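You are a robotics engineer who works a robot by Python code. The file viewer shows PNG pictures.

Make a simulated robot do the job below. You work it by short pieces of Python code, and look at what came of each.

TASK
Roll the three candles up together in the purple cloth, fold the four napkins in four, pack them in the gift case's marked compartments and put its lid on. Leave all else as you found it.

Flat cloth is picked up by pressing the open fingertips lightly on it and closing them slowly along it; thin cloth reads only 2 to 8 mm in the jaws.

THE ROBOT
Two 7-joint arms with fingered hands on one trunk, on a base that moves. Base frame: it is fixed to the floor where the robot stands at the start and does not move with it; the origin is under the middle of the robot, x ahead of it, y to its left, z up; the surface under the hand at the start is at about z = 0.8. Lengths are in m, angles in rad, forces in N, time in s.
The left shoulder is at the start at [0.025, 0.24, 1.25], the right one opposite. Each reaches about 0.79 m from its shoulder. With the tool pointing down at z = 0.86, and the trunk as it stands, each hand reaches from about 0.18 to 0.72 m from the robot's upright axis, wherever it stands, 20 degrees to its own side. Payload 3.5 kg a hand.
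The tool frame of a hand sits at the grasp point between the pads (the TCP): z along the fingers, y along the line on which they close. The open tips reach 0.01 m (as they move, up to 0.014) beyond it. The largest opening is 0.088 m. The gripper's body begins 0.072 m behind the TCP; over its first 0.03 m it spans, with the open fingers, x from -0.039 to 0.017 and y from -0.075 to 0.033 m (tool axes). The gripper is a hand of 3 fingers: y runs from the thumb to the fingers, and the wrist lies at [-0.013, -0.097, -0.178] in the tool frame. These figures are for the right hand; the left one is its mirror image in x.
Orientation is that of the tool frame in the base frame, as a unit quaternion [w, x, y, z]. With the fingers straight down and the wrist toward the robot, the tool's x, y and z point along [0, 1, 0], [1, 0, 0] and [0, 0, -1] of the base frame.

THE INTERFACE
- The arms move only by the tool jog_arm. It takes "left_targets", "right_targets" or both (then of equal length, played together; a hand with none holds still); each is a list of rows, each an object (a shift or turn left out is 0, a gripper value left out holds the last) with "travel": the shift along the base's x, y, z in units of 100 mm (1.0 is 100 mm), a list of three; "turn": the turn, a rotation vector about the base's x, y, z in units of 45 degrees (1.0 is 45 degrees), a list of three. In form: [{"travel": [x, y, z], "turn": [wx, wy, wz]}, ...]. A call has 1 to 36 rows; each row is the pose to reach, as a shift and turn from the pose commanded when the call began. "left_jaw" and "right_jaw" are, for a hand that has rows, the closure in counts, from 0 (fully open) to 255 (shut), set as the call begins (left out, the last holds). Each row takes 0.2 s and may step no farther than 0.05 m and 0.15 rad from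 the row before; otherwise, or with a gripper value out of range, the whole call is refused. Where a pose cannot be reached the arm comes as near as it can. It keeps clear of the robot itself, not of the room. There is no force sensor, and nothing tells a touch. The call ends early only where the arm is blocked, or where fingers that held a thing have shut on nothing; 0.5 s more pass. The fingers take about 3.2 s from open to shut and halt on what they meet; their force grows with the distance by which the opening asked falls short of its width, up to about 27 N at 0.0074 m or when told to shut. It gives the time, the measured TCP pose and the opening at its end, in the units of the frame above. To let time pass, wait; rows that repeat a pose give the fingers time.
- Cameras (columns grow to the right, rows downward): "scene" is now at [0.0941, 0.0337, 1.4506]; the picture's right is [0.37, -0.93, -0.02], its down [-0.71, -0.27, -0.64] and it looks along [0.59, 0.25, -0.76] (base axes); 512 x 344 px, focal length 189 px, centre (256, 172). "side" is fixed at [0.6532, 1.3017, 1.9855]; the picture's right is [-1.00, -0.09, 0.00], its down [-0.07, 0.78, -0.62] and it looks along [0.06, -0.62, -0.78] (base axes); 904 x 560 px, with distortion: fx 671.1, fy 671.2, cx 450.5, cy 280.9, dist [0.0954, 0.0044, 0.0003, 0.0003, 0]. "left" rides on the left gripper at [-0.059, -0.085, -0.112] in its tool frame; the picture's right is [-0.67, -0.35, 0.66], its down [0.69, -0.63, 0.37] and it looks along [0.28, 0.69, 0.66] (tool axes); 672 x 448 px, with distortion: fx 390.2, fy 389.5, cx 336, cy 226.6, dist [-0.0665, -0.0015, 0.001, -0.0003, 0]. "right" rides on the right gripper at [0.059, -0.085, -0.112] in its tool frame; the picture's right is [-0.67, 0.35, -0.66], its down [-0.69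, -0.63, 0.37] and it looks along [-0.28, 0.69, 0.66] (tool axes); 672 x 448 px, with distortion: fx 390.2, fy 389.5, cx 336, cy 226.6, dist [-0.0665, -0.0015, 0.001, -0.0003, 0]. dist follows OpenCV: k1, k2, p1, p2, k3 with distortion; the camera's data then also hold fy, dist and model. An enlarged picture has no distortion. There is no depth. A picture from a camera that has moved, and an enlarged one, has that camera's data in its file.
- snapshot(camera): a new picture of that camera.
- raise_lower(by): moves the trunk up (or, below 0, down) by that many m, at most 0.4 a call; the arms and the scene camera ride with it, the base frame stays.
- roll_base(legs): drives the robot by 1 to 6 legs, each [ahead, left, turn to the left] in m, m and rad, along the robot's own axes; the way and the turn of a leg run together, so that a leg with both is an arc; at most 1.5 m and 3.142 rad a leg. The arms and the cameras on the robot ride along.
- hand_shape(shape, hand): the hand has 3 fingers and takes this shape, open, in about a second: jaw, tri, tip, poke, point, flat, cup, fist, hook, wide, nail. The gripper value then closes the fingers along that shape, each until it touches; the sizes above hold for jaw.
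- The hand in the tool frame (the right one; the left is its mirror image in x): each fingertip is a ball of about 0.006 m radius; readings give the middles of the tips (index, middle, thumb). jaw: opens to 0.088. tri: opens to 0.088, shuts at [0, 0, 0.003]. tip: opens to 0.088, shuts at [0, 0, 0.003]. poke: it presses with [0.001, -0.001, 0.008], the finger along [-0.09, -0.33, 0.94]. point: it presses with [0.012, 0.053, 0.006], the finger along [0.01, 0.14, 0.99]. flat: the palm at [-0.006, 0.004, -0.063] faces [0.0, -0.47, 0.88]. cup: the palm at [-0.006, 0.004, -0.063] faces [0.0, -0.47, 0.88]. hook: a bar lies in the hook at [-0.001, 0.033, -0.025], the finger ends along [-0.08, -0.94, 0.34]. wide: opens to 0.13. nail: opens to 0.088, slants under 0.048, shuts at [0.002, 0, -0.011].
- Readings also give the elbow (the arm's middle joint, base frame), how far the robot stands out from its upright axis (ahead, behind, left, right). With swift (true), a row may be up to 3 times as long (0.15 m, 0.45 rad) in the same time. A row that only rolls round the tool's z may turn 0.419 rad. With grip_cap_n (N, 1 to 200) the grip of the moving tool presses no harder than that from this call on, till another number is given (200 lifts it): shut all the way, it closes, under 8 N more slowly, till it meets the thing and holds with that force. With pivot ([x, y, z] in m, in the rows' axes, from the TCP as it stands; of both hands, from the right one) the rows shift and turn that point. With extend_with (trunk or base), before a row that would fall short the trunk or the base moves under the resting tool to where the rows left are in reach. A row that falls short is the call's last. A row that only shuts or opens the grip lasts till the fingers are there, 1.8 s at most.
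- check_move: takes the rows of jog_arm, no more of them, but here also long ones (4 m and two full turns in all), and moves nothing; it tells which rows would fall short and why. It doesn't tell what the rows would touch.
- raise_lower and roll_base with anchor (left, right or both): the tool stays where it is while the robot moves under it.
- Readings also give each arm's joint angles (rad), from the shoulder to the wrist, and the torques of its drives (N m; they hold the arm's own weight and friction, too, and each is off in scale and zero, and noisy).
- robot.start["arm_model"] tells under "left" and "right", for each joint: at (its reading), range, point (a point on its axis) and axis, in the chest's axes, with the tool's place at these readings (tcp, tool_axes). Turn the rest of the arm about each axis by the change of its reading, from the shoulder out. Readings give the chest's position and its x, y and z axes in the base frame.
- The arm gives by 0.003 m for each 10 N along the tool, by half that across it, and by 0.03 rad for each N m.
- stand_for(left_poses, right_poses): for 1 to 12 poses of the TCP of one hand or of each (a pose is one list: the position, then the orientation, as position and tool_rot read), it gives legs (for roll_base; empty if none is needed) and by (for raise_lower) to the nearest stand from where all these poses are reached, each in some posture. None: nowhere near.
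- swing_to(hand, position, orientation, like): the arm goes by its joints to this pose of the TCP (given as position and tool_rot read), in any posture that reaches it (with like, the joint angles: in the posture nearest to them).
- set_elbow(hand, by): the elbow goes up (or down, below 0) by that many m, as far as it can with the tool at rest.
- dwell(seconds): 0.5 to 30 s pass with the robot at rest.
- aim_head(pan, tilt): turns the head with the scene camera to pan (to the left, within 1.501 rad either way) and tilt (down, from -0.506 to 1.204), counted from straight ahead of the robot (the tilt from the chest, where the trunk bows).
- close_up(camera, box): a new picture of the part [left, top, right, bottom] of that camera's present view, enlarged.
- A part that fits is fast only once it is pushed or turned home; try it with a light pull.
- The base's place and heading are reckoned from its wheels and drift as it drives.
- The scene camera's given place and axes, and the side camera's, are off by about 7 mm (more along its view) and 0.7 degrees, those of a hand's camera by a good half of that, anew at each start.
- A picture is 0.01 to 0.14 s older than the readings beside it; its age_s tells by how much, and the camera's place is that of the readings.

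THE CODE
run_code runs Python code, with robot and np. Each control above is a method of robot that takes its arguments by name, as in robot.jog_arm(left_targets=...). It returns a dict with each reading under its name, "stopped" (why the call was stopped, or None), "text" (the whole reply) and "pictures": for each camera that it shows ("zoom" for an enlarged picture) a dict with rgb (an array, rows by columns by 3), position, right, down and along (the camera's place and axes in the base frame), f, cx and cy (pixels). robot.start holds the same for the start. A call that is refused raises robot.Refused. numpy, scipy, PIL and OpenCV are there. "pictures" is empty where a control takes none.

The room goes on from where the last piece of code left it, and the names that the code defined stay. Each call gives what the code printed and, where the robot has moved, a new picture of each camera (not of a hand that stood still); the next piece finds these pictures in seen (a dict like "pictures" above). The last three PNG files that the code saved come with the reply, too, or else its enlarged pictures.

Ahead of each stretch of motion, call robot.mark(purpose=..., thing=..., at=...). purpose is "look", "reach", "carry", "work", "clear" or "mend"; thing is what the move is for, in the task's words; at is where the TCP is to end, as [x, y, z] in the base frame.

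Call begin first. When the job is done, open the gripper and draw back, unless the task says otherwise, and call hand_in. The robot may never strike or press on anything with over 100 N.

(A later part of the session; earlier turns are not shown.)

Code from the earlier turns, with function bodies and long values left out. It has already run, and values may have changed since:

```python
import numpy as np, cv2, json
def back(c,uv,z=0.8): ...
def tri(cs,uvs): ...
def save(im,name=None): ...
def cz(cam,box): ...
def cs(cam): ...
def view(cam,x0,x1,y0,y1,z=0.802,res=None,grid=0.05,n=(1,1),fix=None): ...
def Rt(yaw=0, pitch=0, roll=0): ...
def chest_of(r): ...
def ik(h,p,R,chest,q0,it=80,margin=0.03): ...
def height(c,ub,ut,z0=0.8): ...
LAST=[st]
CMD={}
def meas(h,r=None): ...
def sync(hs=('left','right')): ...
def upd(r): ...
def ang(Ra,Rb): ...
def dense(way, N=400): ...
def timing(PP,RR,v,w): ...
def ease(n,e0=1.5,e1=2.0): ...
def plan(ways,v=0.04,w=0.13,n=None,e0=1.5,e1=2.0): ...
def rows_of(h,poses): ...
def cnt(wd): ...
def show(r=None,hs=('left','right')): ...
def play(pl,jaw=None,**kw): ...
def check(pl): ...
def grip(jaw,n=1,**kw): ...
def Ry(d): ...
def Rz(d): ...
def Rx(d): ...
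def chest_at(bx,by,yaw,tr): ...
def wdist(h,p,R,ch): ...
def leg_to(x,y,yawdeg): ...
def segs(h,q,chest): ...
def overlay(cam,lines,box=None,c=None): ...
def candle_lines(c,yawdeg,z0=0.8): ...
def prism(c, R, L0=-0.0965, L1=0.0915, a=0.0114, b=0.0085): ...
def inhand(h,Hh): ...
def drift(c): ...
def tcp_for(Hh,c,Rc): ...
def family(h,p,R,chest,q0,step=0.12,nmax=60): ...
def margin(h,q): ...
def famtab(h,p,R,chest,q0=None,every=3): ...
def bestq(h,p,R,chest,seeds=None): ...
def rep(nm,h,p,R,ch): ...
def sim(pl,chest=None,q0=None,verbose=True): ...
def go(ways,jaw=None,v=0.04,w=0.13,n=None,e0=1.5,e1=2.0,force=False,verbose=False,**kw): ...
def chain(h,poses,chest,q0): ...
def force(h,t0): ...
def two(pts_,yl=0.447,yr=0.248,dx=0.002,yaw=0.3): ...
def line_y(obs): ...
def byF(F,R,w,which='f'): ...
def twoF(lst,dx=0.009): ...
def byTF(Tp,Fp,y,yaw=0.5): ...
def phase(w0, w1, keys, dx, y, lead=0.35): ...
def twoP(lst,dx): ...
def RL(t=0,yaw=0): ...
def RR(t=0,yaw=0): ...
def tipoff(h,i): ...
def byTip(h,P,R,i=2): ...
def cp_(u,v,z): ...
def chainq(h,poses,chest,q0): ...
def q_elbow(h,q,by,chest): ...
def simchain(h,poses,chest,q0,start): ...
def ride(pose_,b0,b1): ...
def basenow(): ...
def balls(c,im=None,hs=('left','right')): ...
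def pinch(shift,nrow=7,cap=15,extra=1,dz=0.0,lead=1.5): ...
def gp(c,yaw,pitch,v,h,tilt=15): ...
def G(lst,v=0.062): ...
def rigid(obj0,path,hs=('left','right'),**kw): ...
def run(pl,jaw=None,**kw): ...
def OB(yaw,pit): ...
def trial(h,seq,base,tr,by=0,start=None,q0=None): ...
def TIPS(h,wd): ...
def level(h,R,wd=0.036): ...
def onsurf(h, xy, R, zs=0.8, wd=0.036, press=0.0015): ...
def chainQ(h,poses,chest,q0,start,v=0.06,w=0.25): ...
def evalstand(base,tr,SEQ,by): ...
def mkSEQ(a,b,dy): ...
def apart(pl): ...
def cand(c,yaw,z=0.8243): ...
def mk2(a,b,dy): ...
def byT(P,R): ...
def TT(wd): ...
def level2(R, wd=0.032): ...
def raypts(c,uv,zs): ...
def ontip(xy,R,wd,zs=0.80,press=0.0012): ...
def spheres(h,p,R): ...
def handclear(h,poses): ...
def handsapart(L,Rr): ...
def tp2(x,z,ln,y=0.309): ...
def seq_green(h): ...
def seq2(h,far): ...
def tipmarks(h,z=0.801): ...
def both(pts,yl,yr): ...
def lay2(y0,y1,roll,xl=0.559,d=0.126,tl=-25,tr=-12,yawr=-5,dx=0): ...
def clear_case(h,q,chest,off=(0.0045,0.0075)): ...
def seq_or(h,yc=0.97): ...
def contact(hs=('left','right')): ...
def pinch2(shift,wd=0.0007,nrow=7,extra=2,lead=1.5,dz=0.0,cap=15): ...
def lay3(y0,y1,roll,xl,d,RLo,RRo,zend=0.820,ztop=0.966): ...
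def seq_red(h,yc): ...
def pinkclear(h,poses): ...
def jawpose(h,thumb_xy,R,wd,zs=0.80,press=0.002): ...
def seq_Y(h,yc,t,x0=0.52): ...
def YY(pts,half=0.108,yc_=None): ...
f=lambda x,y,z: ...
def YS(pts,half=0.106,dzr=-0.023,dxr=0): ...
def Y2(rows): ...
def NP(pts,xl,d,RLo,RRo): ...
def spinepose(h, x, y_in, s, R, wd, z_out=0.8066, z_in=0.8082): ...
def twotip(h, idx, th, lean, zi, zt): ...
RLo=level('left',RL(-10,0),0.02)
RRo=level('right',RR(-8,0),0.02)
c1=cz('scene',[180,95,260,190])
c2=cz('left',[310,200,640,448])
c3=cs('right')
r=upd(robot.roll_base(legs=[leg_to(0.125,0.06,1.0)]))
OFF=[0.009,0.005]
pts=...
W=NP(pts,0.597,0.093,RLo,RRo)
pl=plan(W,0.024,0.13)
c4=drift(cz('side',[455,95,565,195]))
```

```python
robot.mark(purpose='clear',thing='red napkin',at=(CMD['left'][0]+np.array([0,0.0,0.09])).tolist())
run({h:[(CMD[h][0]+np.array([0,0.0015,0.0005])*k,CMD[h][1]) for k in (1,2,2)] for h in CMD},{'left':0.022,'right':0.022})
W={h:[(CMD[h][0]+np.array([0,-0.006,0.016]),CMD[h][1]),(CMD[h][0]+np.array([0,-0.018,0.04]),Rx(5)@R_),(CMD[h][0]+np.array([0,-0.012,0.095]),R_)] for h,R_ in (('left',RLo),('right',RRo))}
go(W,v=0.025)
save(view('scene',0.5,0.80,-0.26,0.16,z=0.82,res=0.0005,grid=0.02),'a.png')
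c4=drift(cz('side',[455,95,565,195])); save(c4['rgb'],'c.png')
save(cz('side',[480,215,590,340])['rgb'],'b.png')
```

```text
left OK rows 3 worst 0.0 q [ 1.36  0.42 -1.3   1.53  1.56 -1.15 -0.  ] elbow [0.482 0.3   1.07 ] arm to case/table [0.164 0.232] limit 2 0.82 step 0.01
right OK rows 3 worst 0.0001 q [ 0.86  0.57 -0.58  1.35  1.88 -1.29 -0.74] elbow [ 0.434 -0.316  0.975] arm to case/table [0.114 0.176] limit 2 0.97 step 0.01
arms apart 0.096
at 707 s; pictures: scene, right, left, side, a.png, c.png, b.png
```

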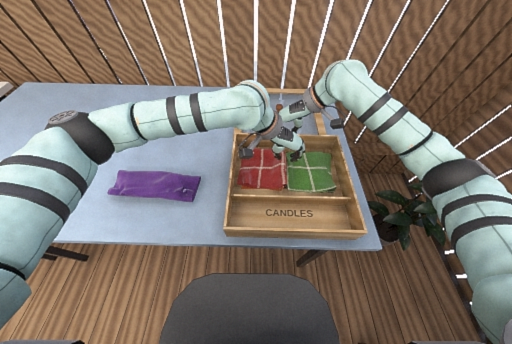

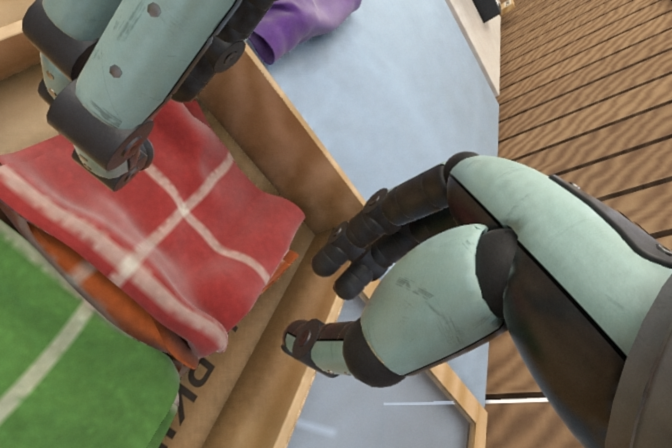

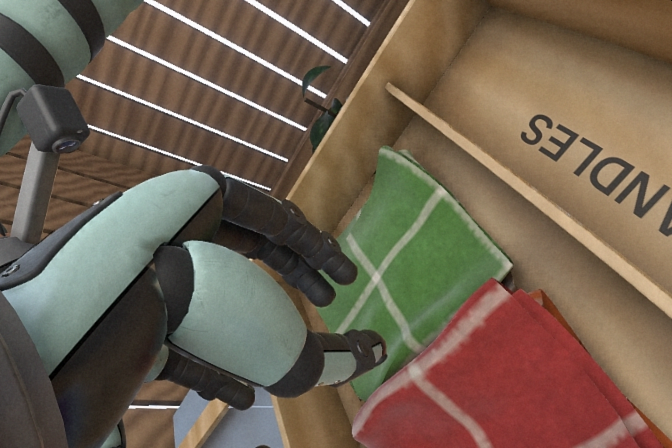

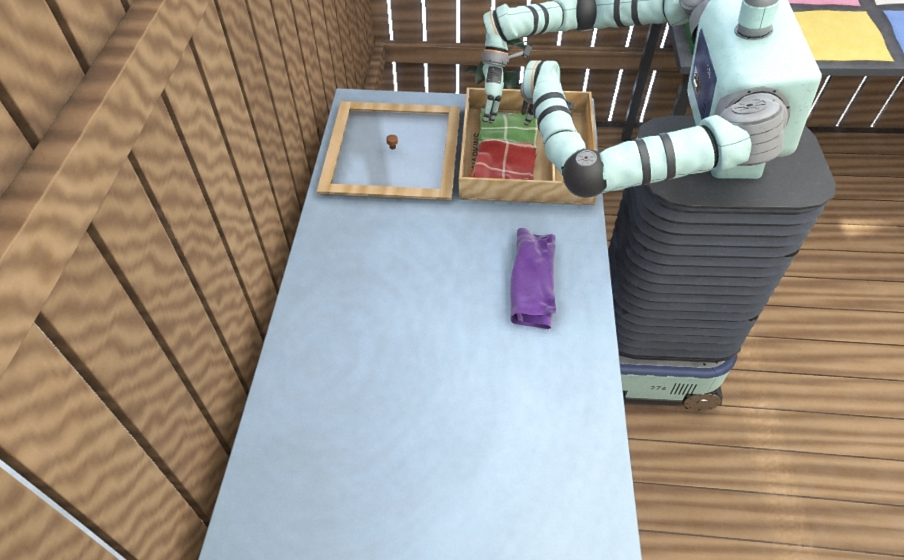

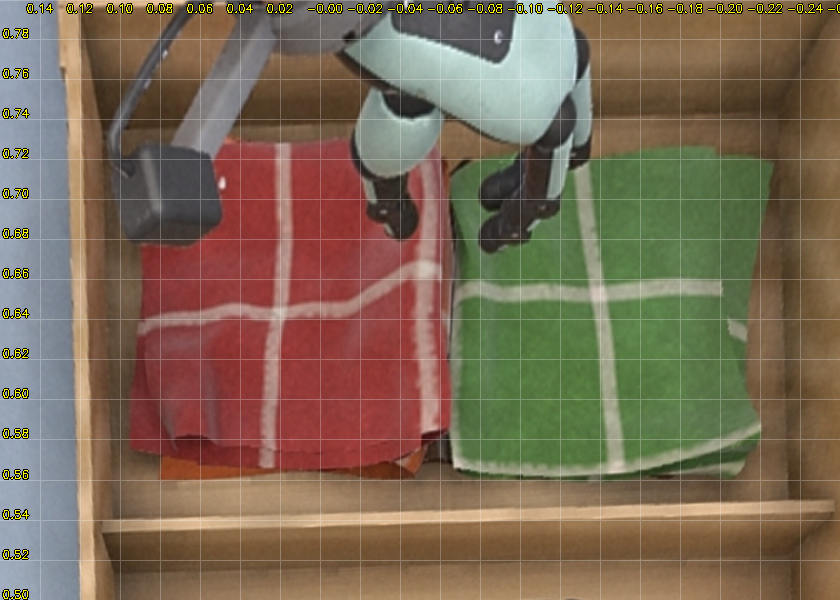

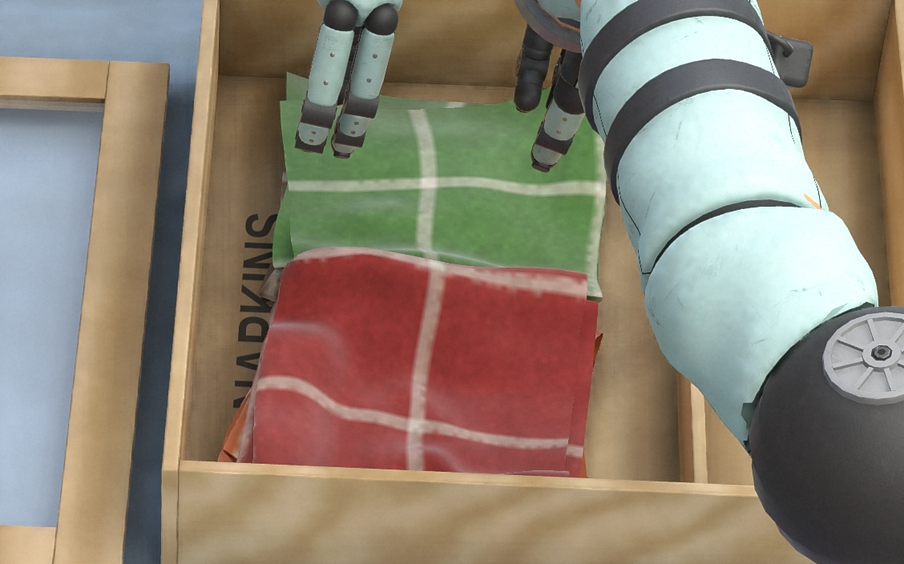

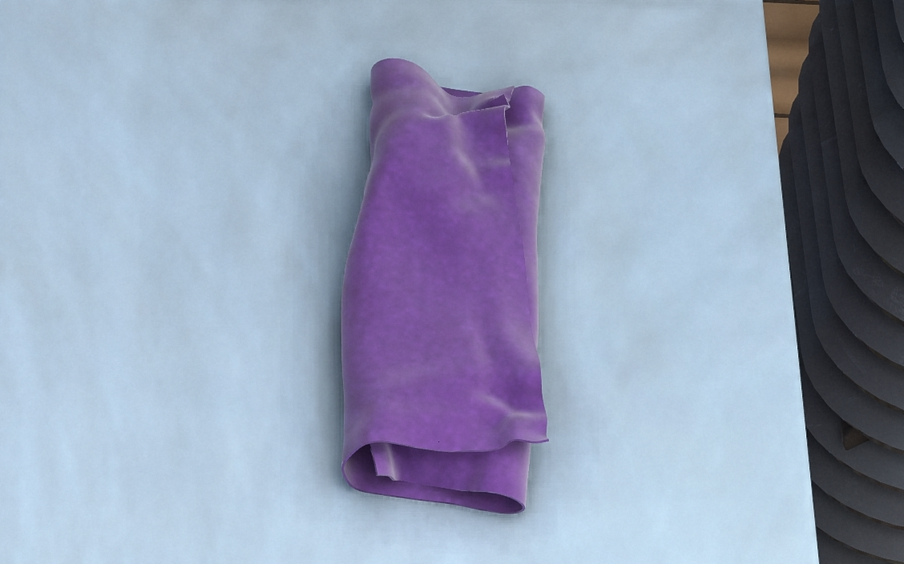

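```python
save(view('scene',0.47,0.66,0.19,0.53,z=0.825,res=0.0003,grid=0.02),'a.png')
save(view('side',0.47,0.66,0.19,0.53,z=0.825,res=0.0003,grid=0.02,fix=drift),'b.png')
save(cz('side',[505,295,565,335])['rgb'],'c.png')
def RP(pts,half=0.075,yw=12,pit=0):
    return {'left':[(np.array([x,y+half,z]),Rt(-yw,pit)) for x,y,z in pts],'right':[(np.array([x,y-half,z]),Rt(yw,pit)) for x,y,z in pts]}
S=RP([(0.56,0.365,0.93),(0.56,0.365,0.83),(0.56,0.365,0.96),(0.478,0.15,0.96),(0.478,-0.07,0.96),(0.478,-0.07,0.84)])
print(handsapart(S['left'],S['right']))
for bx in (0.0,0.05,0.10):
  for by in (0.12,0.16):
    for tr in (-0.10,-0.05):
        ch=chest_at(bx,by,1.0,tr); o=[]
        for h in S:
            st=(CMD[h][0]+np.array([bx-0.131,by-0.026,tr+0.10]),CMD[h][1]); q,e=ik(h,*st,ch,LAST[0][h+'_joint angles'])
            r=chainQ(h,S[h],ch,q,st); o.append((h,round(float(r['worst']),4),round(float(r['mg']),2),int(r['j']),round(float(r['cl']),3),round(float(r['q6']),2)))
        print(bx,by,tr,o)
```

```text
[0.016 0.016 0.016 0.016 0.016 0.016]
0.0 0.12 -0.1 [('left', 0.0002, 0.35, 4, 0.153, 0.84), ('right', 0.0002, 0.3, 4, 0.153, 1.33)]
0.0 0.12 -0.05 [('left', 0.0002, 0.45, 4, 0.153, 0.75), ('right', 0.0002, 0.17, 2, 0.153, 1.09)]
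0.0 0.16 -0.1 [('left', 0.0002, 0.39, 4, 0.153, 0.93), ('right', 0.0002, 0.3, 4, 0.151, 1.32)]
0.0 0.16 -0.05 [('left', 0.0002, 0.39, 2, 0.153, 0.83), ('right', 0.0002, 0.36, 2, 0.153, 1.08)]
0.05 0.12 -0.1 [('left', 0.0001, 0.17, 4, 0.153, 0.84), ('right', 0.0002, 0.11, 4, 0.153, 1.37)]
0.05 0.12 -0.05 [('left', 0.0002, 0.26, 4, 0.153, 0.77), ('right', 0.0002, 0.2, 4, 0.153, 1.24)]
0.05 0.16 -0.1 [('left', 0.0002, 0.2, 4, 0.153, 0.94), ('right', 0.0001, 0.11, 4, 0.143, 1.37)]
0.05 0.16 -0.05 [('left', 0.0002, 0.29, 4, 0.153, 0.88), ('right', 0.0002, 0.2, 4, 0.153, 1.1)]
0.1 0.12 -0.1 [('left', 0.003, 0.03, 4, 0.128, 0.81), ('right', 0.0221, 0.03, 4, 0.099, 1.38)]
0.1 0.12 -0.05 [('left', 0.0002, 0.09, 4, 0.153, 0.78), ('right', 0.0002, 0.03, 4, 0.153, 1.35)]
0.1 0.16 -0.1 [('left', 0.0002, 0.03, 4, 0.149, 0.92), ('right', 0.0221, 0.03, 4, 0.096, 1.38)]
0.1 0.16 -0.05 [('left', 0.0002, 0.11, 4, 0.153, 0.89), ('right', 0.0002, 0.03, 4, 0.153, 1.35)]
at 707 s; pictures: a.png, b.png, c.png
```

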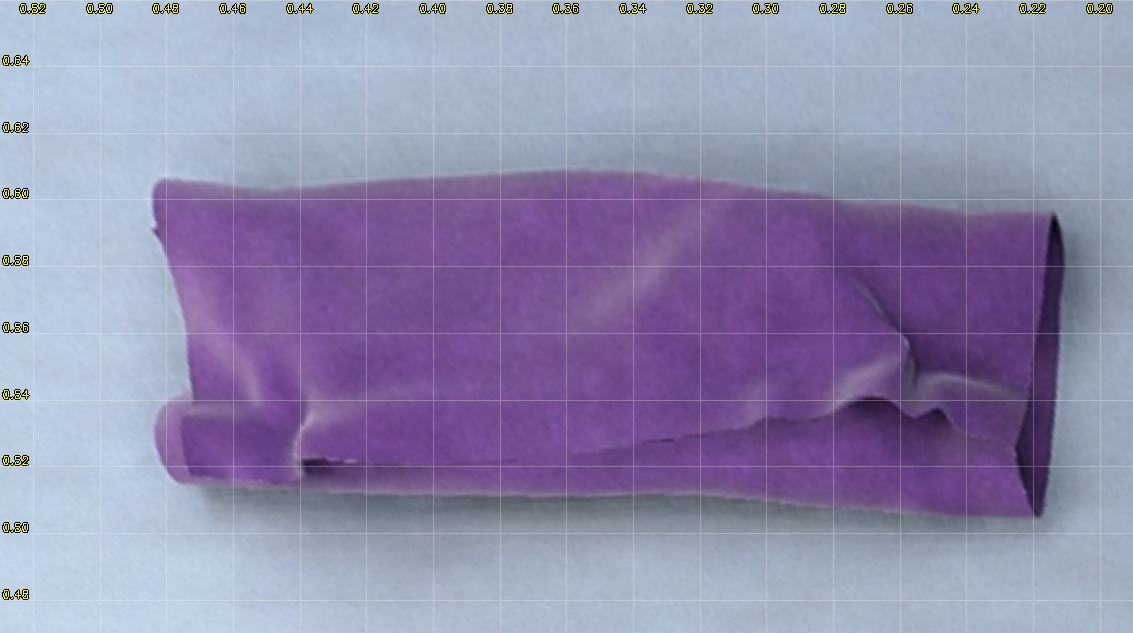

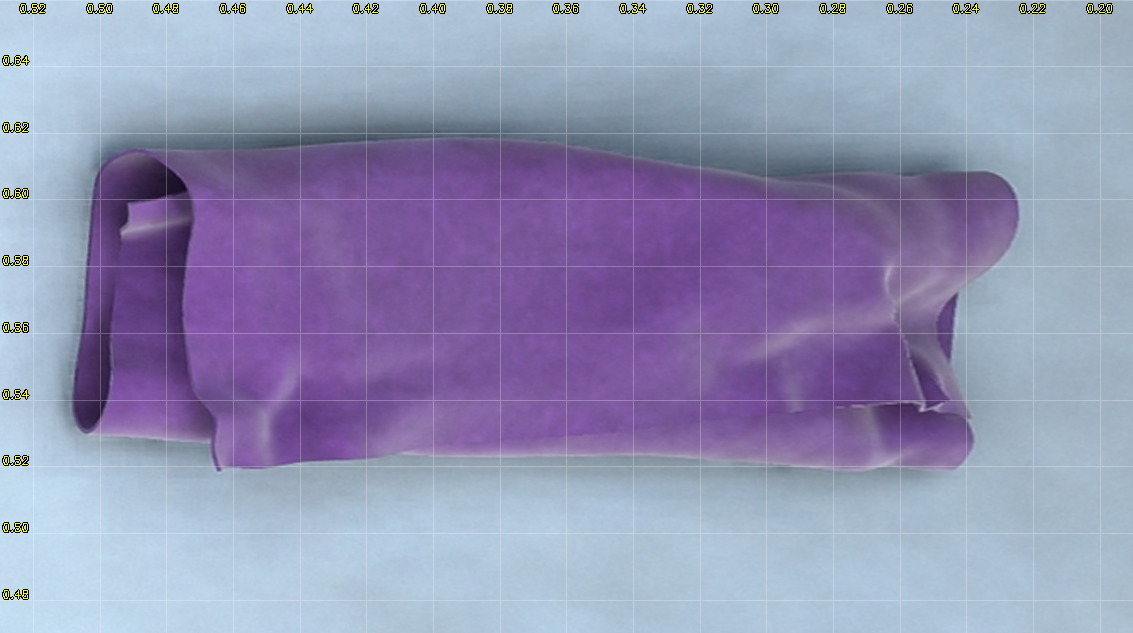

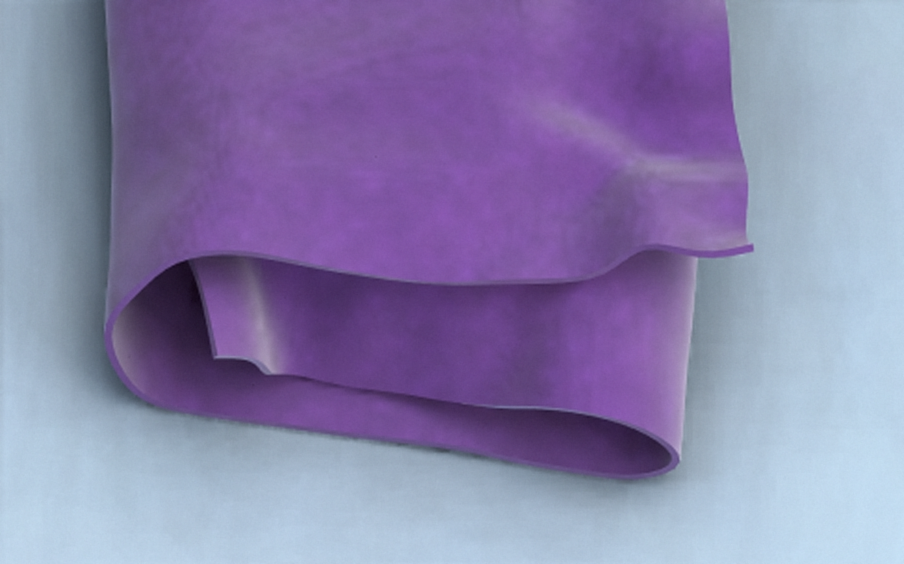

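```python
def EP(pts,half=0.105,yw=10,lean=0):
    # pts: x,y,z,roll (roll>0: wrists outward)
    return {'left':[(np.array([x,y+half,z]),Rx(-r)@RL(lean,yw)) for x,y,z,r in pts],'right':[(np.array([x,y-half,z]),Rx(r)@RR(lean,-yw)) for x,y,z,r in pts]}
for lean,yw in ((0,15),(8,15)):
  S=EP([(0.555,0.35,0.90,20),(0.555,0.35,0.818,22),(0.555,0.35,0.85,10),(0.555,0.35,0.955,5),(0.478,0.15,0.955,5),(0.478,-0.07,0.955,5),(0.478,-0.07,0.845,5)],half=0.125,yw=yw,lean=lean)
  print(handclear('right',S['right'][:3]),handclear('left',S['left'][:3]))
  for bx in (-0.03,0.02):
   for by in (0.13,0.17):
    for tr in (-0.10,-0.06):
        ch=chest_at(bx,by,1.0,tr); o=[]
        for h in S:
            st=(CMD[h][0]+np.array([bx-0.131,by-0.026,tr+0.10]),CMD[h][1]); q,e=ik(h,*st,ch,LAST[0][h+'_joint angles'])
            r=chainQ(h,S[h],ch,q,st); o.append((h,round(float(r['worst']),4),round(float(r['mg']),2),int(r['j']),round(float(r['cl']),3),round(float(r['q6']),2)))
        print(lean,bx,by,tr,o)
```

```text
(np.float64(0.002), np.float64(0.028)) (np.float64(0.322), np.float64(0.028))
0 -0.03 0.13 -0.1 [('left', 0.0068, 0.03, 5, 0.154, 0.81), ('right', 0.0002, 0.47, 5, 0.088, 1.05)]
0 -0.03 0.13 -0.06 [('left', 0.0377, 0.03, 5, 0.154, 0.73), ('right', 0.0002, 0.41, 4, 0.098, 1.05)]
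0 -0.03 0.17 -0.1 [('left', 0.0002, 0.1, 5, 0.148, 0.84), ('right', 0.0002, 0.38, 5, 0.096, 1.11)]
0 -0.03 0.17 -0.06 [('left', 0.0243, 0.05, 5, 0.154, 0.71), ('right', 0.0002, 0.45, 5, 0.087, 1.09)]
0 0.02 0.13 -0.1 [('left', 0.0002, 0.04, 5, 0.154, 0.86), ('right', 0.0002, 0.45, 5, 0.088, 1.0)]
0 0.02 0.13 -0.06 [('left', 0.0002, 0.07, 5, 0.154, 0.79), ('right', 0.0002, 0.52, 5, 0.098, 0.98)]
0 0.02 0.17 -0.1 [('left', 0.0002, 0.14, 5, 0.154, 0.86), ('right', 0.0002, 0.36, 5, 0.092, 1.07)]
0 0.02 0.17 -0.06 [('left', 0.0002, 0.14, 5, 0.148, 0.79), ('right', 0.0002, 0.43, 5, 0.087, 1.02)]
(np.float64(0.006), np.float64(0.028)) (np.float64(0.324), np.float64(0.028))
8 -0.03 0.13 -0.1 [('left', 0.0326, 0.03, 5, 0.153, 0.96), ('right', 0.0002, 0.35, 5, 0.086, 1.21)]
8 -0.03 0.13 -0.06 [('left', 0.0604, 0.03, 5, 0.153, 0.85), ('right', 0.1055, 0.03, 4, 0.099, 1.14)]
8 -0.03 0.17 -0.1 [('left', 0.0236, 0.03, 5, 0.15, 0.94), ('right', 0.0002, 0.26, 5, 0.085, 1.25)]
8 -0.03 0.17 -0.06 [('left', 0.0975, 0.03, 5, 0.14, 1.1), ('right', 0.1051, 0.03, 4, 0.083, 1.25)]
8 0.02 0.13 -0.1 [('left', 0.0002, 0.03, 5, 0.153, 1.01), ('right', 0.0002, 0.33, 5, 0.086, 1.13)]
8 0.02 0.13 -0.06 [('left', 0.0192, 0.03, 5, 0.153, 0.85), ('right', 0.0002, 0.39, 5, 0.097, 1.12)]
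8 0.02 0.17 -0.1 [('left', 0.0002, 0.03, 5, 0.147, 0.88), ('right', 0.0002, 0.24, 5, 0.085, 1.17)]
8 0.02 0.17 -0.06 [('left', 0.1387, 0.03, 5, 0.124, 1.09), ('right', 0.0002, 0.31, 5, 0.079, 1.17)]
at 707 s; pictures: none, as the robot has not moved
```

```python
for lean,yw in ((0,20),(5,25),(0,30)):
  S=EP([(0.555,0.35,0.90,20),(0.555,0.35,0.818,20),(0.555,0.35,0.85,10),(0.555,0.35,0.955,5)],half=0.125,yw=yw,lean=lean)
  print(lean,yw,handclear('right',S['right'][:3]),handclear('left',S['left'][:3]))
  for bx in (0.06,0.10):
   for by in (0.30,0.35):
    for tr in (-0.10,):
        ch=chest_at(bx,by,1.0,tr); o=[]
        for h in S:
            st=(CMD[h][0]+np.array([bx-0.131,by-0.026,tr+0.10]),CMD[h][1]); q,e=ik(h,*st,ch,LAST[0][h+'_joint angles'])
            r=chainQ(h,S[h],ch,q,st); o.append((h,round(float(r['worst']),4),round(float(r['mg']),2),int(r['j']),round(float(r['cl']),3),round(float(r['q6']),2)))
        print(lean,bx,by,tr,o)
```

```text
0 20 (np.float64(0.011), np.float64(0.03)) (np.float64(0.323), np.float64(0.03))
0 0.06 0.3 -0.1 [('left', 0.0002, 0.57, 5, 0.182, 0.91), ('right', 0.0001, 0.68, 4, 0.093, 1.11)]
0 0.06 0.35 -0.1 [('left', 0.0002, 0.69, 4, 0.165, 0.86), ('right', 0.0001, 0.67, 4, 0.098, 1.16)]
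0 0.1 0.3 -0.1 [('left', 0.0002, 0.53, 4, 0.182, 0.82), ('right', 0.0002, 0.5, 4, 0.094, 1.07)]
0 0.1 0.35 -0.1 [('left', 0.0002, 0.51, 4, 0.165, 0.77), ('right', 0.0002, 0.49, 4, 0.103, 1.11)]
5 25 (np.float64(0.012), np.float64(0.03)) (np.float64(0.326), np.float64(0.03))
5 0.06 0.3 -0.1 [('left', 0.0001, 0.53, 5, 0.181, 0.93), ('right', 0.0001, 0.7, 4, 0.1, 1.12)]
5 0.06 0.35 -0.1 [('left', 0.0002, 0.68, 5, 0.165, 0.88), ('right', 0.0001, 0.69, 4, 0.105, 1.17)]
5 0.1 0.3 -0.1 [('left', 0.0001, 0.56, 4, 0.18, 0.83), ('right', 0.0001, 0.53, 4, 0.081, 1.06)]
5 0.1 0.35 -0.1 [('left', 0.0002, 0.54, 4, 0.164, 0.79), ('right', 0.0002, 0.52, 4, 0.089, 1.11)]
0 30 (np.float64(0.016), np.float64(0.031)) (np.float64(0.325), np.float64(0.031))
0 0.06 0.3 -0.1 [('left', 0.0002, 0.63, 4, 0.186, 0.77), ('right', 0.0001, 0.61, 4, 0.089, 1.0)]
0 0.06 0.35 -0.1 [('left', 0.0002, 0.62, 4, 0.17, 0.72), ('right', 0.0001, 0.59, 4, 0.093, 1.04)]
0 0.1 0.3 -0.1 [('left', 0.0002, 0.46, 4, 0.186, 0.68), ('right', 0.0001, 0.44, 4, 0.087, 0.97)]
0 0.1 0.35 -0.1 [('left', 0.0002, 0.45, 4, 0.17, 0.63), ('right', 0.0002, 0.43, 4, 0.094, 1.0)]
at 707 s; pictures: none, as the robot has not moved
```

```python
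robot.mark(purpose='reach',thing='roll of candles',at=[0.555,0.47,0.82])
r=upd(robot.roll_base(legs=[leg_to(0.06,0.33,1.0)])); sync(); print(r['stopped'])
HL=(np.array([0.555,0.485,0.885]),Rx(-18)@RL(0,15)); HR=(np.array([0.555,0.225,0.885]),Rx(18)@RR(0,-20))
W={'left':[(np.array([0.54,0.40,0.925]),Rx(-9)@RL(-5,8)),HL],'right':[(np.array([0.60,0.235,0.925]),Rx(9)@RR(-4,-10)),HR]}
pl=plan(W,0.035,0.13); print(handsapart(pl['left'],pl['right']).min(),handclear('right',pl['right']))
go(W,jaw={'left':0.05,'right':0.05},v=0.035,verbose=True); show()
save(view('scene',0.47,0.66,0.19,0.53,z=0.825,res=0.0003,grid=0.02),'a.png')
```

```text
None
0.039 (np.float64(0.065), np.float64(0.099))
left OK rows 9 worst 0.0001 q [ 0.86  1.03 -0.82  1.63  2.28 -1.02 -0.68] elbow [0.299 0.783 1.052] arm to case/table [0.341 0.224] limit 5 0.58 step 0.15
right OK rows 9 worst 0.0001 q [ 0.71  0.79 -0.54  1.73  1.85 -1.18 -0.24] elbow [ 0.307 -0.092  0.98 ] arm to case/table [0.132 0.19 ] limit 4 0.78 step 0.07
arms apart 0.096
left p [0.5544 0.4871 0.8856] err mm [-0.6  2.1  0.6] ang 0.5 w 0.05 elb [0.295, 0.788, 1.048] q [0.852, 1.031, -0.796, 1.642, 2.26, -1.019, -0.654]
right p [0.5543 0.2276 0.8855] err mm [-0.7  2.6  0.5] ang 0.3 w 0.049 elb [0.304, -0.09, 0.984] q [0.71, 0.798, -0.536, 1.738, 1.864, -1.173, -0.248]
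t 712.1 base [0.0568, 0.3241, 0.016] chest [0.0718, 0.3263, 1.1532] [0.9904, 0.0183, -0.1371] trunk [-0.23, 0.225]
at 712 s; pictures: scene, right, left, side, a.png
```

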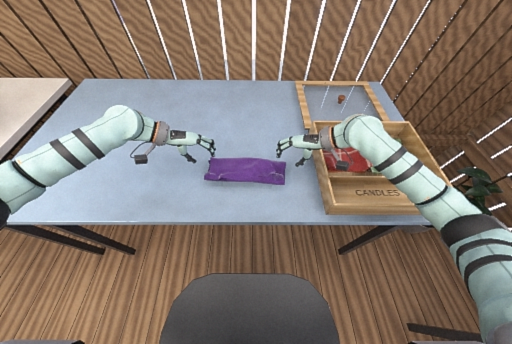

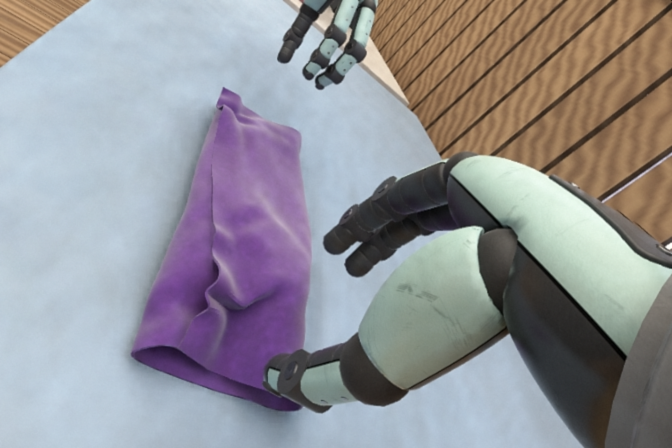

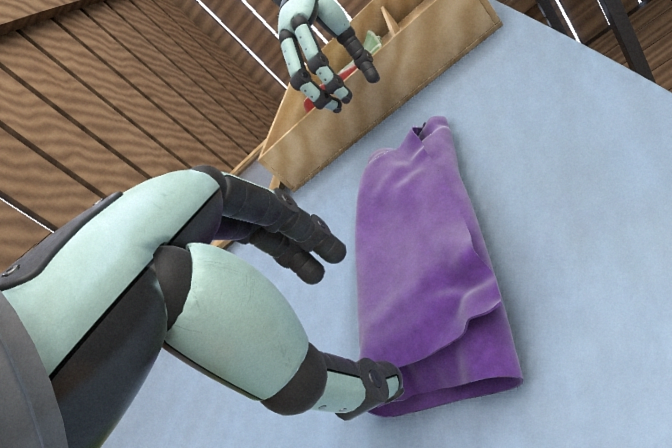

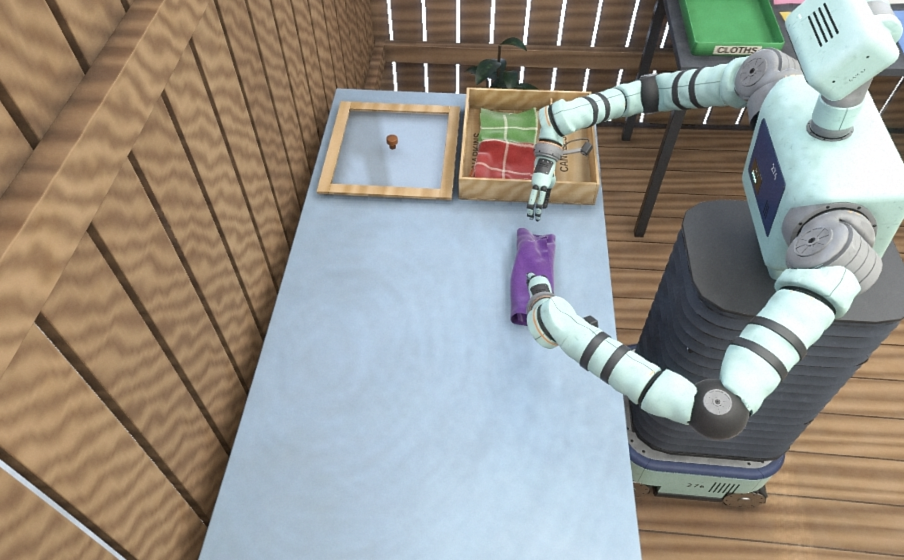

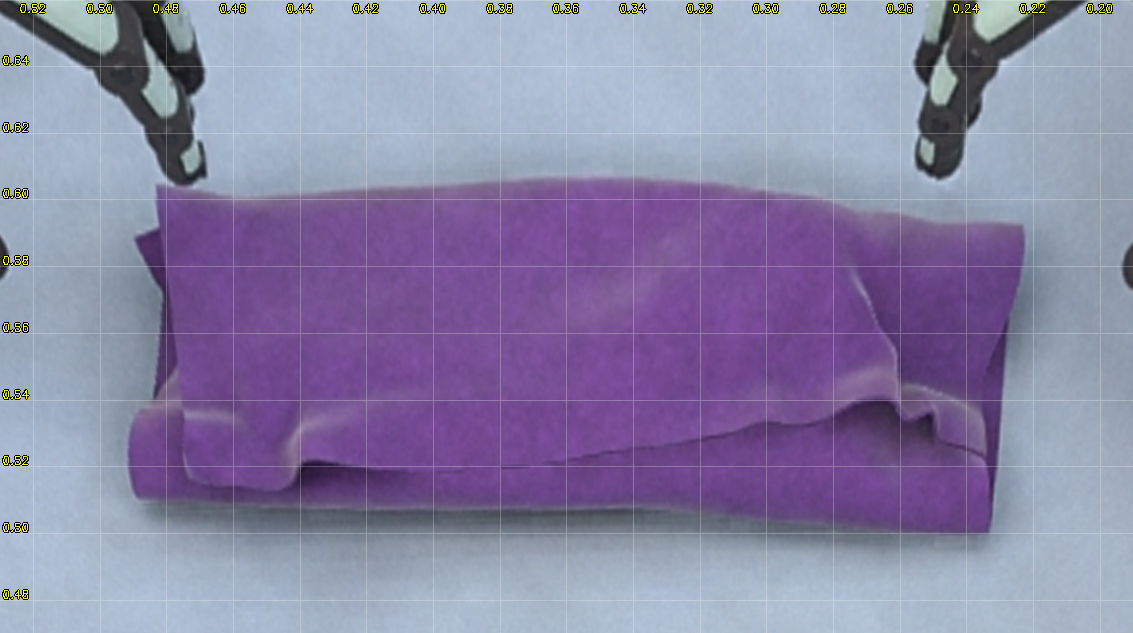

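```python
cL=cz('left',[340,280,580,440]); save(cL['rgb'],'a.png')
cR=cz('right',[110,270,330,420]); save(cR['rgb'],'b.png')
cS=cz('scene',[195,140,295,207]); save(cS['rgb'],'c.png')
```

```text
at 712 s; pictures: a.png, b.png, c.png
```

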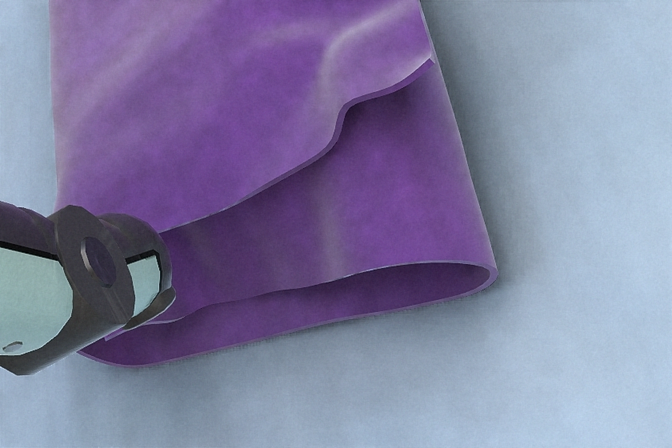

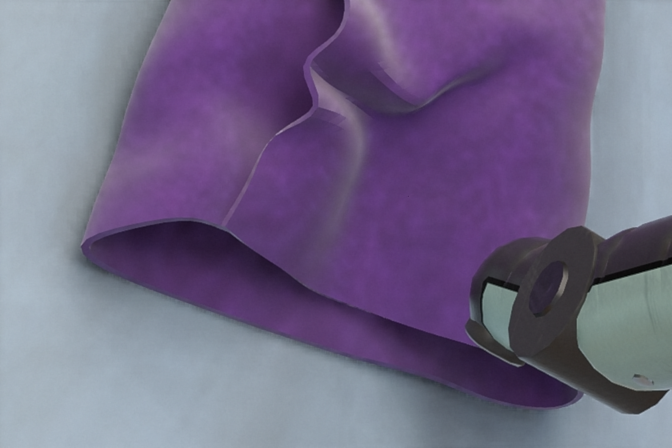

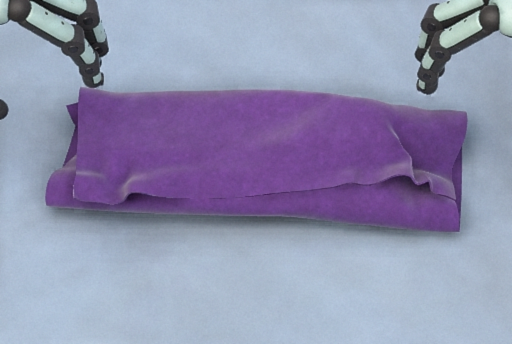

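```python
sL=cz('scene',[190,152,240,186]); save(sL['rgb'],'a.png')
sR=cz('scene',[253,155,303,189]); save(sR['rgb'],'b.png')
```

```text
at 712 s; pictures: a.png, b.png
```

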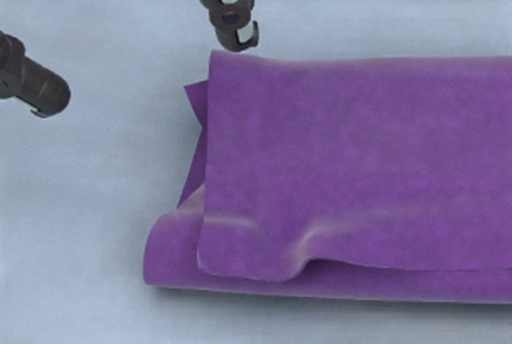

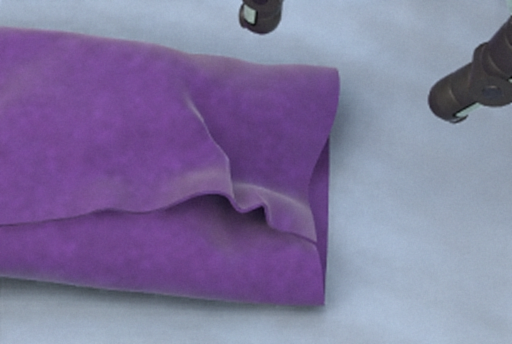

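```python
def curve3(ca,pts,cb,poly):
    poly=np.array(poly,float); P=np.concatenate([np.linspace(poly[i],poly[i+1],30) for i in range(len(poly)-1)])
    for uv in pts:
        res=[tri([ca,cb],[uv,q]) for q in P]; k=int(np.argmin([r[1][0] for r in res])); print(uv,res[k][0].round(4),round(res[k][1][0],4),P[k].round())
print('right top'); curve3(cR,[(85,245),(130,228),(185,219),(226,230),(270,262),(305,288),(380,318),(465,345)],sR,[(324,303),(321,265),(317,243),(309,200),(314,170),(329,135),(338,100),(338,70)])
print('right bottom',back(cR,[(95,265),(300,340),(530,408)],0.801))
print('left inner'); curve3(cL,[(495,272),(440,262),(380,267),(300,287),(200,308),(106,338)],sL,[(146,283),(144,255),(152,228),(178,208),(203,185),(206,150),(203,122),(184,86)])
print('left outer'); curve3(cL,[(432,60),(380,95),(345,105),(335,140),(250,195),(165,232)],sL,[(200,268),(198,250),(203,215),(207,150),(209,85),(212,52)])
print('left bottom',back(cL,[(480,290),(300,328),(130,366)],0.801))
```

```text
right top
(85, 245) [0.5104 0.2295 0.8067] 0.0005 [324. 303.]
(130, 228) [0.5141 0.2307 0.812 ] 0.0 [323. 286.]
(185, 219) [0.5203 0.2316 0.8167] 0.0 [320. 262.]
(226, 230) [0.5272 0.2321 0.8161] 0.0 [317. 245.]
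(270, 262) [0.5373 0.2319 0.8108] 0.0 [314. 227.]
(305, 288) [0.5461 0.2317 0.8062] 0.0 [311. 212.]
(380, 318) [0.5611 0.2301 0.8057] 0.0 [313. 175.]
(465, 345) [0.5737 0.2248 0.8136] 0.0001 [330. 131.]
right bottom [[0.5136 0.2296 0.801 ]
 [0.549  0.2255 0.801 ]
 [0.5968 0.2228 0.801 ]]
left inner
(495, 272) [0.5212 0.4946 0.8067] 0.0004 [146. 283.]
(440, 262) [0.5265 0.4944 0.8139] 0.0001 [144. 259.]
(380, 267) [0.5356 0.4933 0.8164] 0.0 [151. 231.]
(300, 287) [0.5555 0.486  0.8067] 0.0 [189. 198.]
(200, 308) [0.5768 0.4838 0.8077] 0.0 [205. 144.]
(106, 338) [0.5909 0.4904 0.8197] 0.0001 [186.  90.]
left outer
(432, 60) [0.5124 0.471  0.831 ] 0.0005 [200. 268.]
(380, 95) [0.5223 0.4729 0.8303] 0.0 [199. 244.]
(345, 105) [0.5283 0.4729 0.8315] 0.0001 [201. 226.]
(335, 140) [0.5337 0.4745 0.8261] 0.0001 [202. 221.]
(250, 195) [0.553  0.4768 0.8243] 0.0 [205. 175.]
(165, 232) [0.5711 0.4786 0.8264] 0.0002 [208. 125.]
left bottom [[0.5259 0.4938 0.801 ]
 [0.5599 0.4901 0.801 ]
 [0.5995 0.4863 0.801 ]]
at 712 s; pictures: none, as the robot has not moved
```

```python
def thp(h,th,roll,yaw,lean,wd):
    s=1 if h=='left' else -1
    R=Rz(s*yaw)@Rx(-s*roll)@(RL if h=='left' else RR)(lean,0)
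    return np.array(th,float)-R@TIPS(h,wd)[2],R
WD=0.05
for roll,yaw,lean in ((24,25,0),(24,25,6),(24,30,6)):
    A={'left':[thp('left',(0.528,0.507,0.83),roll,yaw,lean,WD),thp('left',(0.529,0.505,0.8088),roll,yaw,lean,WD),thp('left',(0.537,0.478,0.8095),roll,yaw,lean,WD)],
       'right':[thp('right',(0.520,0.217,0.83),roll,yaw,lean,WD),thp('right',(0.521,0.219,0.8088),roll,yaw,lean,WD),thp('right',(0.531,0.245,0.8095),roll,yaw,lean,WD)]}
    for h in A: print(h,(TIPS(h,WD)@A[h][-1][1].T+A[h][-1][0]).round(3).tolist(),handclear(h,A[h]))
    pl=plan(A,0.015,0.13); sim(pl,verbose=True)
print(OFF)
save(view('scene',0.38,0.80,0.0,0.30,z=0.868,res=0.0005,grid=0.02),'a.png')
```

```text
left [[0.556, 0.425, 0.835], [0.569, 0.43, 0.835], [0.537, 0.478, 0.81]] (np.float64(0.311), np.float64(0.033))
right [[0.55, 0.298, 0.835], [0.563, 0.293, 0.835], [0.531, 0.245, 0.81]] (np.float64(0.018), np.float64(0.033))
left OK rows 9 worst 0.0001 q [ 0.67  0.94 -0.82  1.72  1.9  -0.61 -0.69] elbow [0.269 0.778 0.999] arm to case/table [0.495 0.147] limit 5 0.63 step 0.13
right OK rows 9 worst 0.0002 q [ 0.51  0.62 -0.54  1.77  1.47 -0.9  -0.34] elbow [ 0.262 -0.059  0.923] arm to case/table [0.072 0.135] limit 4 0.64 step 0.09
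arms apart 0.243
left [[0.556, 0.425, 0.835], [0.57, 0.429, 0.834], [0.537, 0.478, 0.81]] (np.float64(0.313), np.float64(0.033))
right [[0.55, 0.298, 0.835], [0.564, 0.294, 0.834], [0.531, 0.245, 0.81]] (np.float64(0.015), np.float64(0.033))
left OK rows 9 worst 0.0001 q [ 0.69  0.91 -0.79  1.63  2.09 -0.74 -0.74] elbow [0.276 0.771 0.996] arm to case/table [0.502 0.145] limit 5 0.61 step 0.09
right OK rows 9 worst 0.0002 q [ 0.55  0.62 -0.54  1.7   1.65 -0.96 -0.4 ] elbow [ 0.272 -0.057  0.928] arm to case/table [0.071 0.136] limit 4 0.71 step 0.05
arms apart 0.25
left [[0.561, 0.427, 0.835], [0.574, 0.432, 0.834], [0.537, 0.478, 0.81]] (np.float64(0.315), np.float64(0.033))
right [[0.555, 0.296, 0.835], [0.568, 0.291, 0.834], [0.531, 0.245, 0.81]] (np.float64(0.015), np.float64(0.033))
left OK rows 9 worst 0.0001 q [ 0.68  0.94 -0.82  1.68  1.97 -0.62 -0.64] elbow [0.271 0.777 1.   ] arm to case/table [0.499 0.145] limit 5 0.63 step 0.13
right OK rows 9 worst 0.0002 q [ 0.52  0.62 -0.54  1.75  1.51 -0.9  -0.28] elbow [ 0.264 -0.059  0.924] arm to case/table [0.071 0.134] limit 4 0.67 step 0.09
arms apart 0.251
[0.009, 0.005]
at 712 s; pictures: a.png
```

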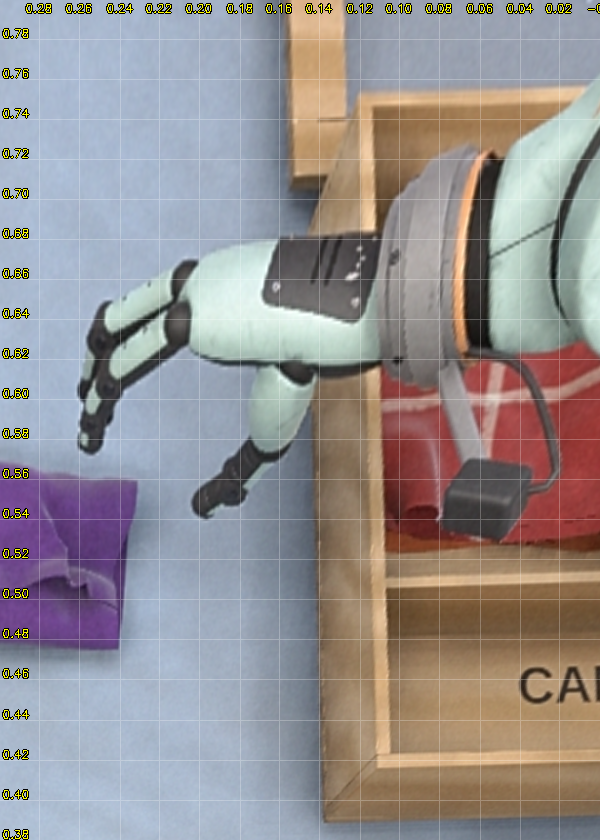

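```python
A={'left':[thp('left',(0.528,0.508,0.832),25,25,2,WD),thp('left',(0.529,0.505,0.8092),26,25,2,WD),thp('left',(0.532,0.493,0.8088),26,25,2,WD),thp('left',(0.537,0.479,0.8095),26,25,2,WD)],
   'right':[thp('right',(0.519,0.216,0.832),24,25,2,WD),thp('right',(0.520,0.219,0.8092),25,25,2,WD),thp('right',(0.524,0.231,0.8088),25,25,2,WD),thp('right',(0.530,0.245,0.8095),25,25,2,WD)]}
print(handclear('right',A['right']))
t0={h:np.array(LAST[0][h+'_joint torques']) for h in ('left','right')}
robot.mark(purpose='reach',thing='roll of candles',at=A['left'][-1][0].tolist())
go(A,v=0.012,verbose=True)
contact()
cL=cz('left',[300,230,600,430]); save(cL['rgb'],'a.png')
cR=cz('right',[90,230,390,430]); save(cR['rgb'],'b.png')
cS=cz('scene',[195,140,295,207]); save(cS['rgb'],'c.png')
```

```text
(np.float64(0.016), np.float64(0.032))
left OK rows 10 worst 0.0002 q [ 0.64  0.92 -0.77  1.68  2.02 -0.66 -0.78] elbow [0.264 0.775 0.992] arm to case/table [0.502 0.142] limit 5 0.62 step 0.11
right BAD rows 10 worst 0.0002 q [ 0.51  0.62 -0.53  1.75  1.54 -0.9  -0.39] elbow [ 0.262 -0.059  0.923] arm to case/table [0.07  0.133] limit 4 0.66 step 0.07
arms apart 0.25
NOT MOVED: every row is in reach
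left fingertips at the last pose, as now bent (base frame): [[0.556, 0.428, 0.837], [0.568, 0.434, 0.837], [0.536, 0.482, 0.811]]
right fingertips at the last pose, as now bent (base frame): [[0.549, 0.3, 0.837], [0.562, 0.294, 0.836], [0.529, 0.246, 0.811]]
Traceback (most recent call last):
  File "code361", line 6, in <module>
    go(A,v=0.012,verbose=True)
    ~~^^^^^^^^^^^^^^^^^^^^^^^^
  File "code33", line 25, in go
    if ('short' in t or not sim.ok) and not force: print('NOT MOVED:',t); raise RuntimeError('unreachable')
                                                                          ^^^^^^^^^^^^^^^^^^^^^^^^^^^^^^^^^
RuntimeError: unreachable
at 712 s; pictures: scene, side
```

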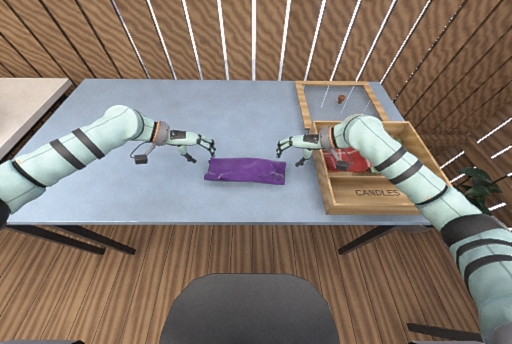

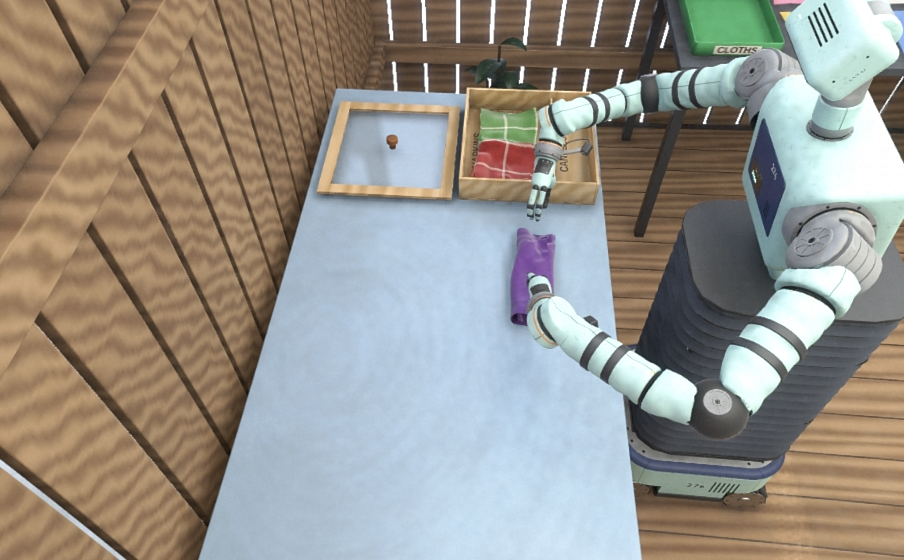

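```python
r=upd(robot.set_elbow(hand='right',by=0.05)); print(r['stopped']); 
A['left']=[(p+np.array([0,-0.002*(i>=2),-0.0008*(i>=1)]),R) for i,(p,R) in enumerate(A['left'])]
A['right']=[(p+np.array([0,0,-0.0008*(i>=1)]),R) for i,(p,R) in enumerate(A['right'])]
t0={h:np.array(LAST[0][h+'_joint torques']) for h in ('left','right')}
go(A,v=0.012,verbose=True)
contact()
cL=cz('left',[300,230,600,430]); save(cL['rgb'],'a.png')
cR=cz('right',[90,230,390,430]); save(cR['rgb'],'b.png')
cS=cz('scene',[195,140,295,207]); save(cS['rgb'],'c.png')
```

```text
None
left OK rows 11 worst 0.0002 q [ 0.65  0.91 -0.78  1.68  2.01 -0.65 -0.77] elbow [0.266 0.775 0.991] arm to case/table [0.5   0.141] limit 5 0.62 step 0.1
right OK rows 11 worst 0.0002 q [ 0.67  0.81 -0.81  1.76  1.59 -0.61 -0.38] elbow [ 0.292 -0.093  0.971] arm to case/table [0.076 0.144] limit 4 0.65 step 0.08
arms apart 0.248
left [2.8 1.3 0.1] [[0.5558, 0.4255, 0.8364], [0.5356, 0.4801, 0.8101]] [-0.0009  0.0017  0.0005] 0.05
right [ 1.3 -2.9  1. ] [[0.5484, 0.3003, 0.8353], [0.5286, 0.2459, 0.8103]] [-0.0009  0.0018  0.0006] 0.049
at 716 s; pictures: scene, right, left, side, a.png, b.png, c.png
```

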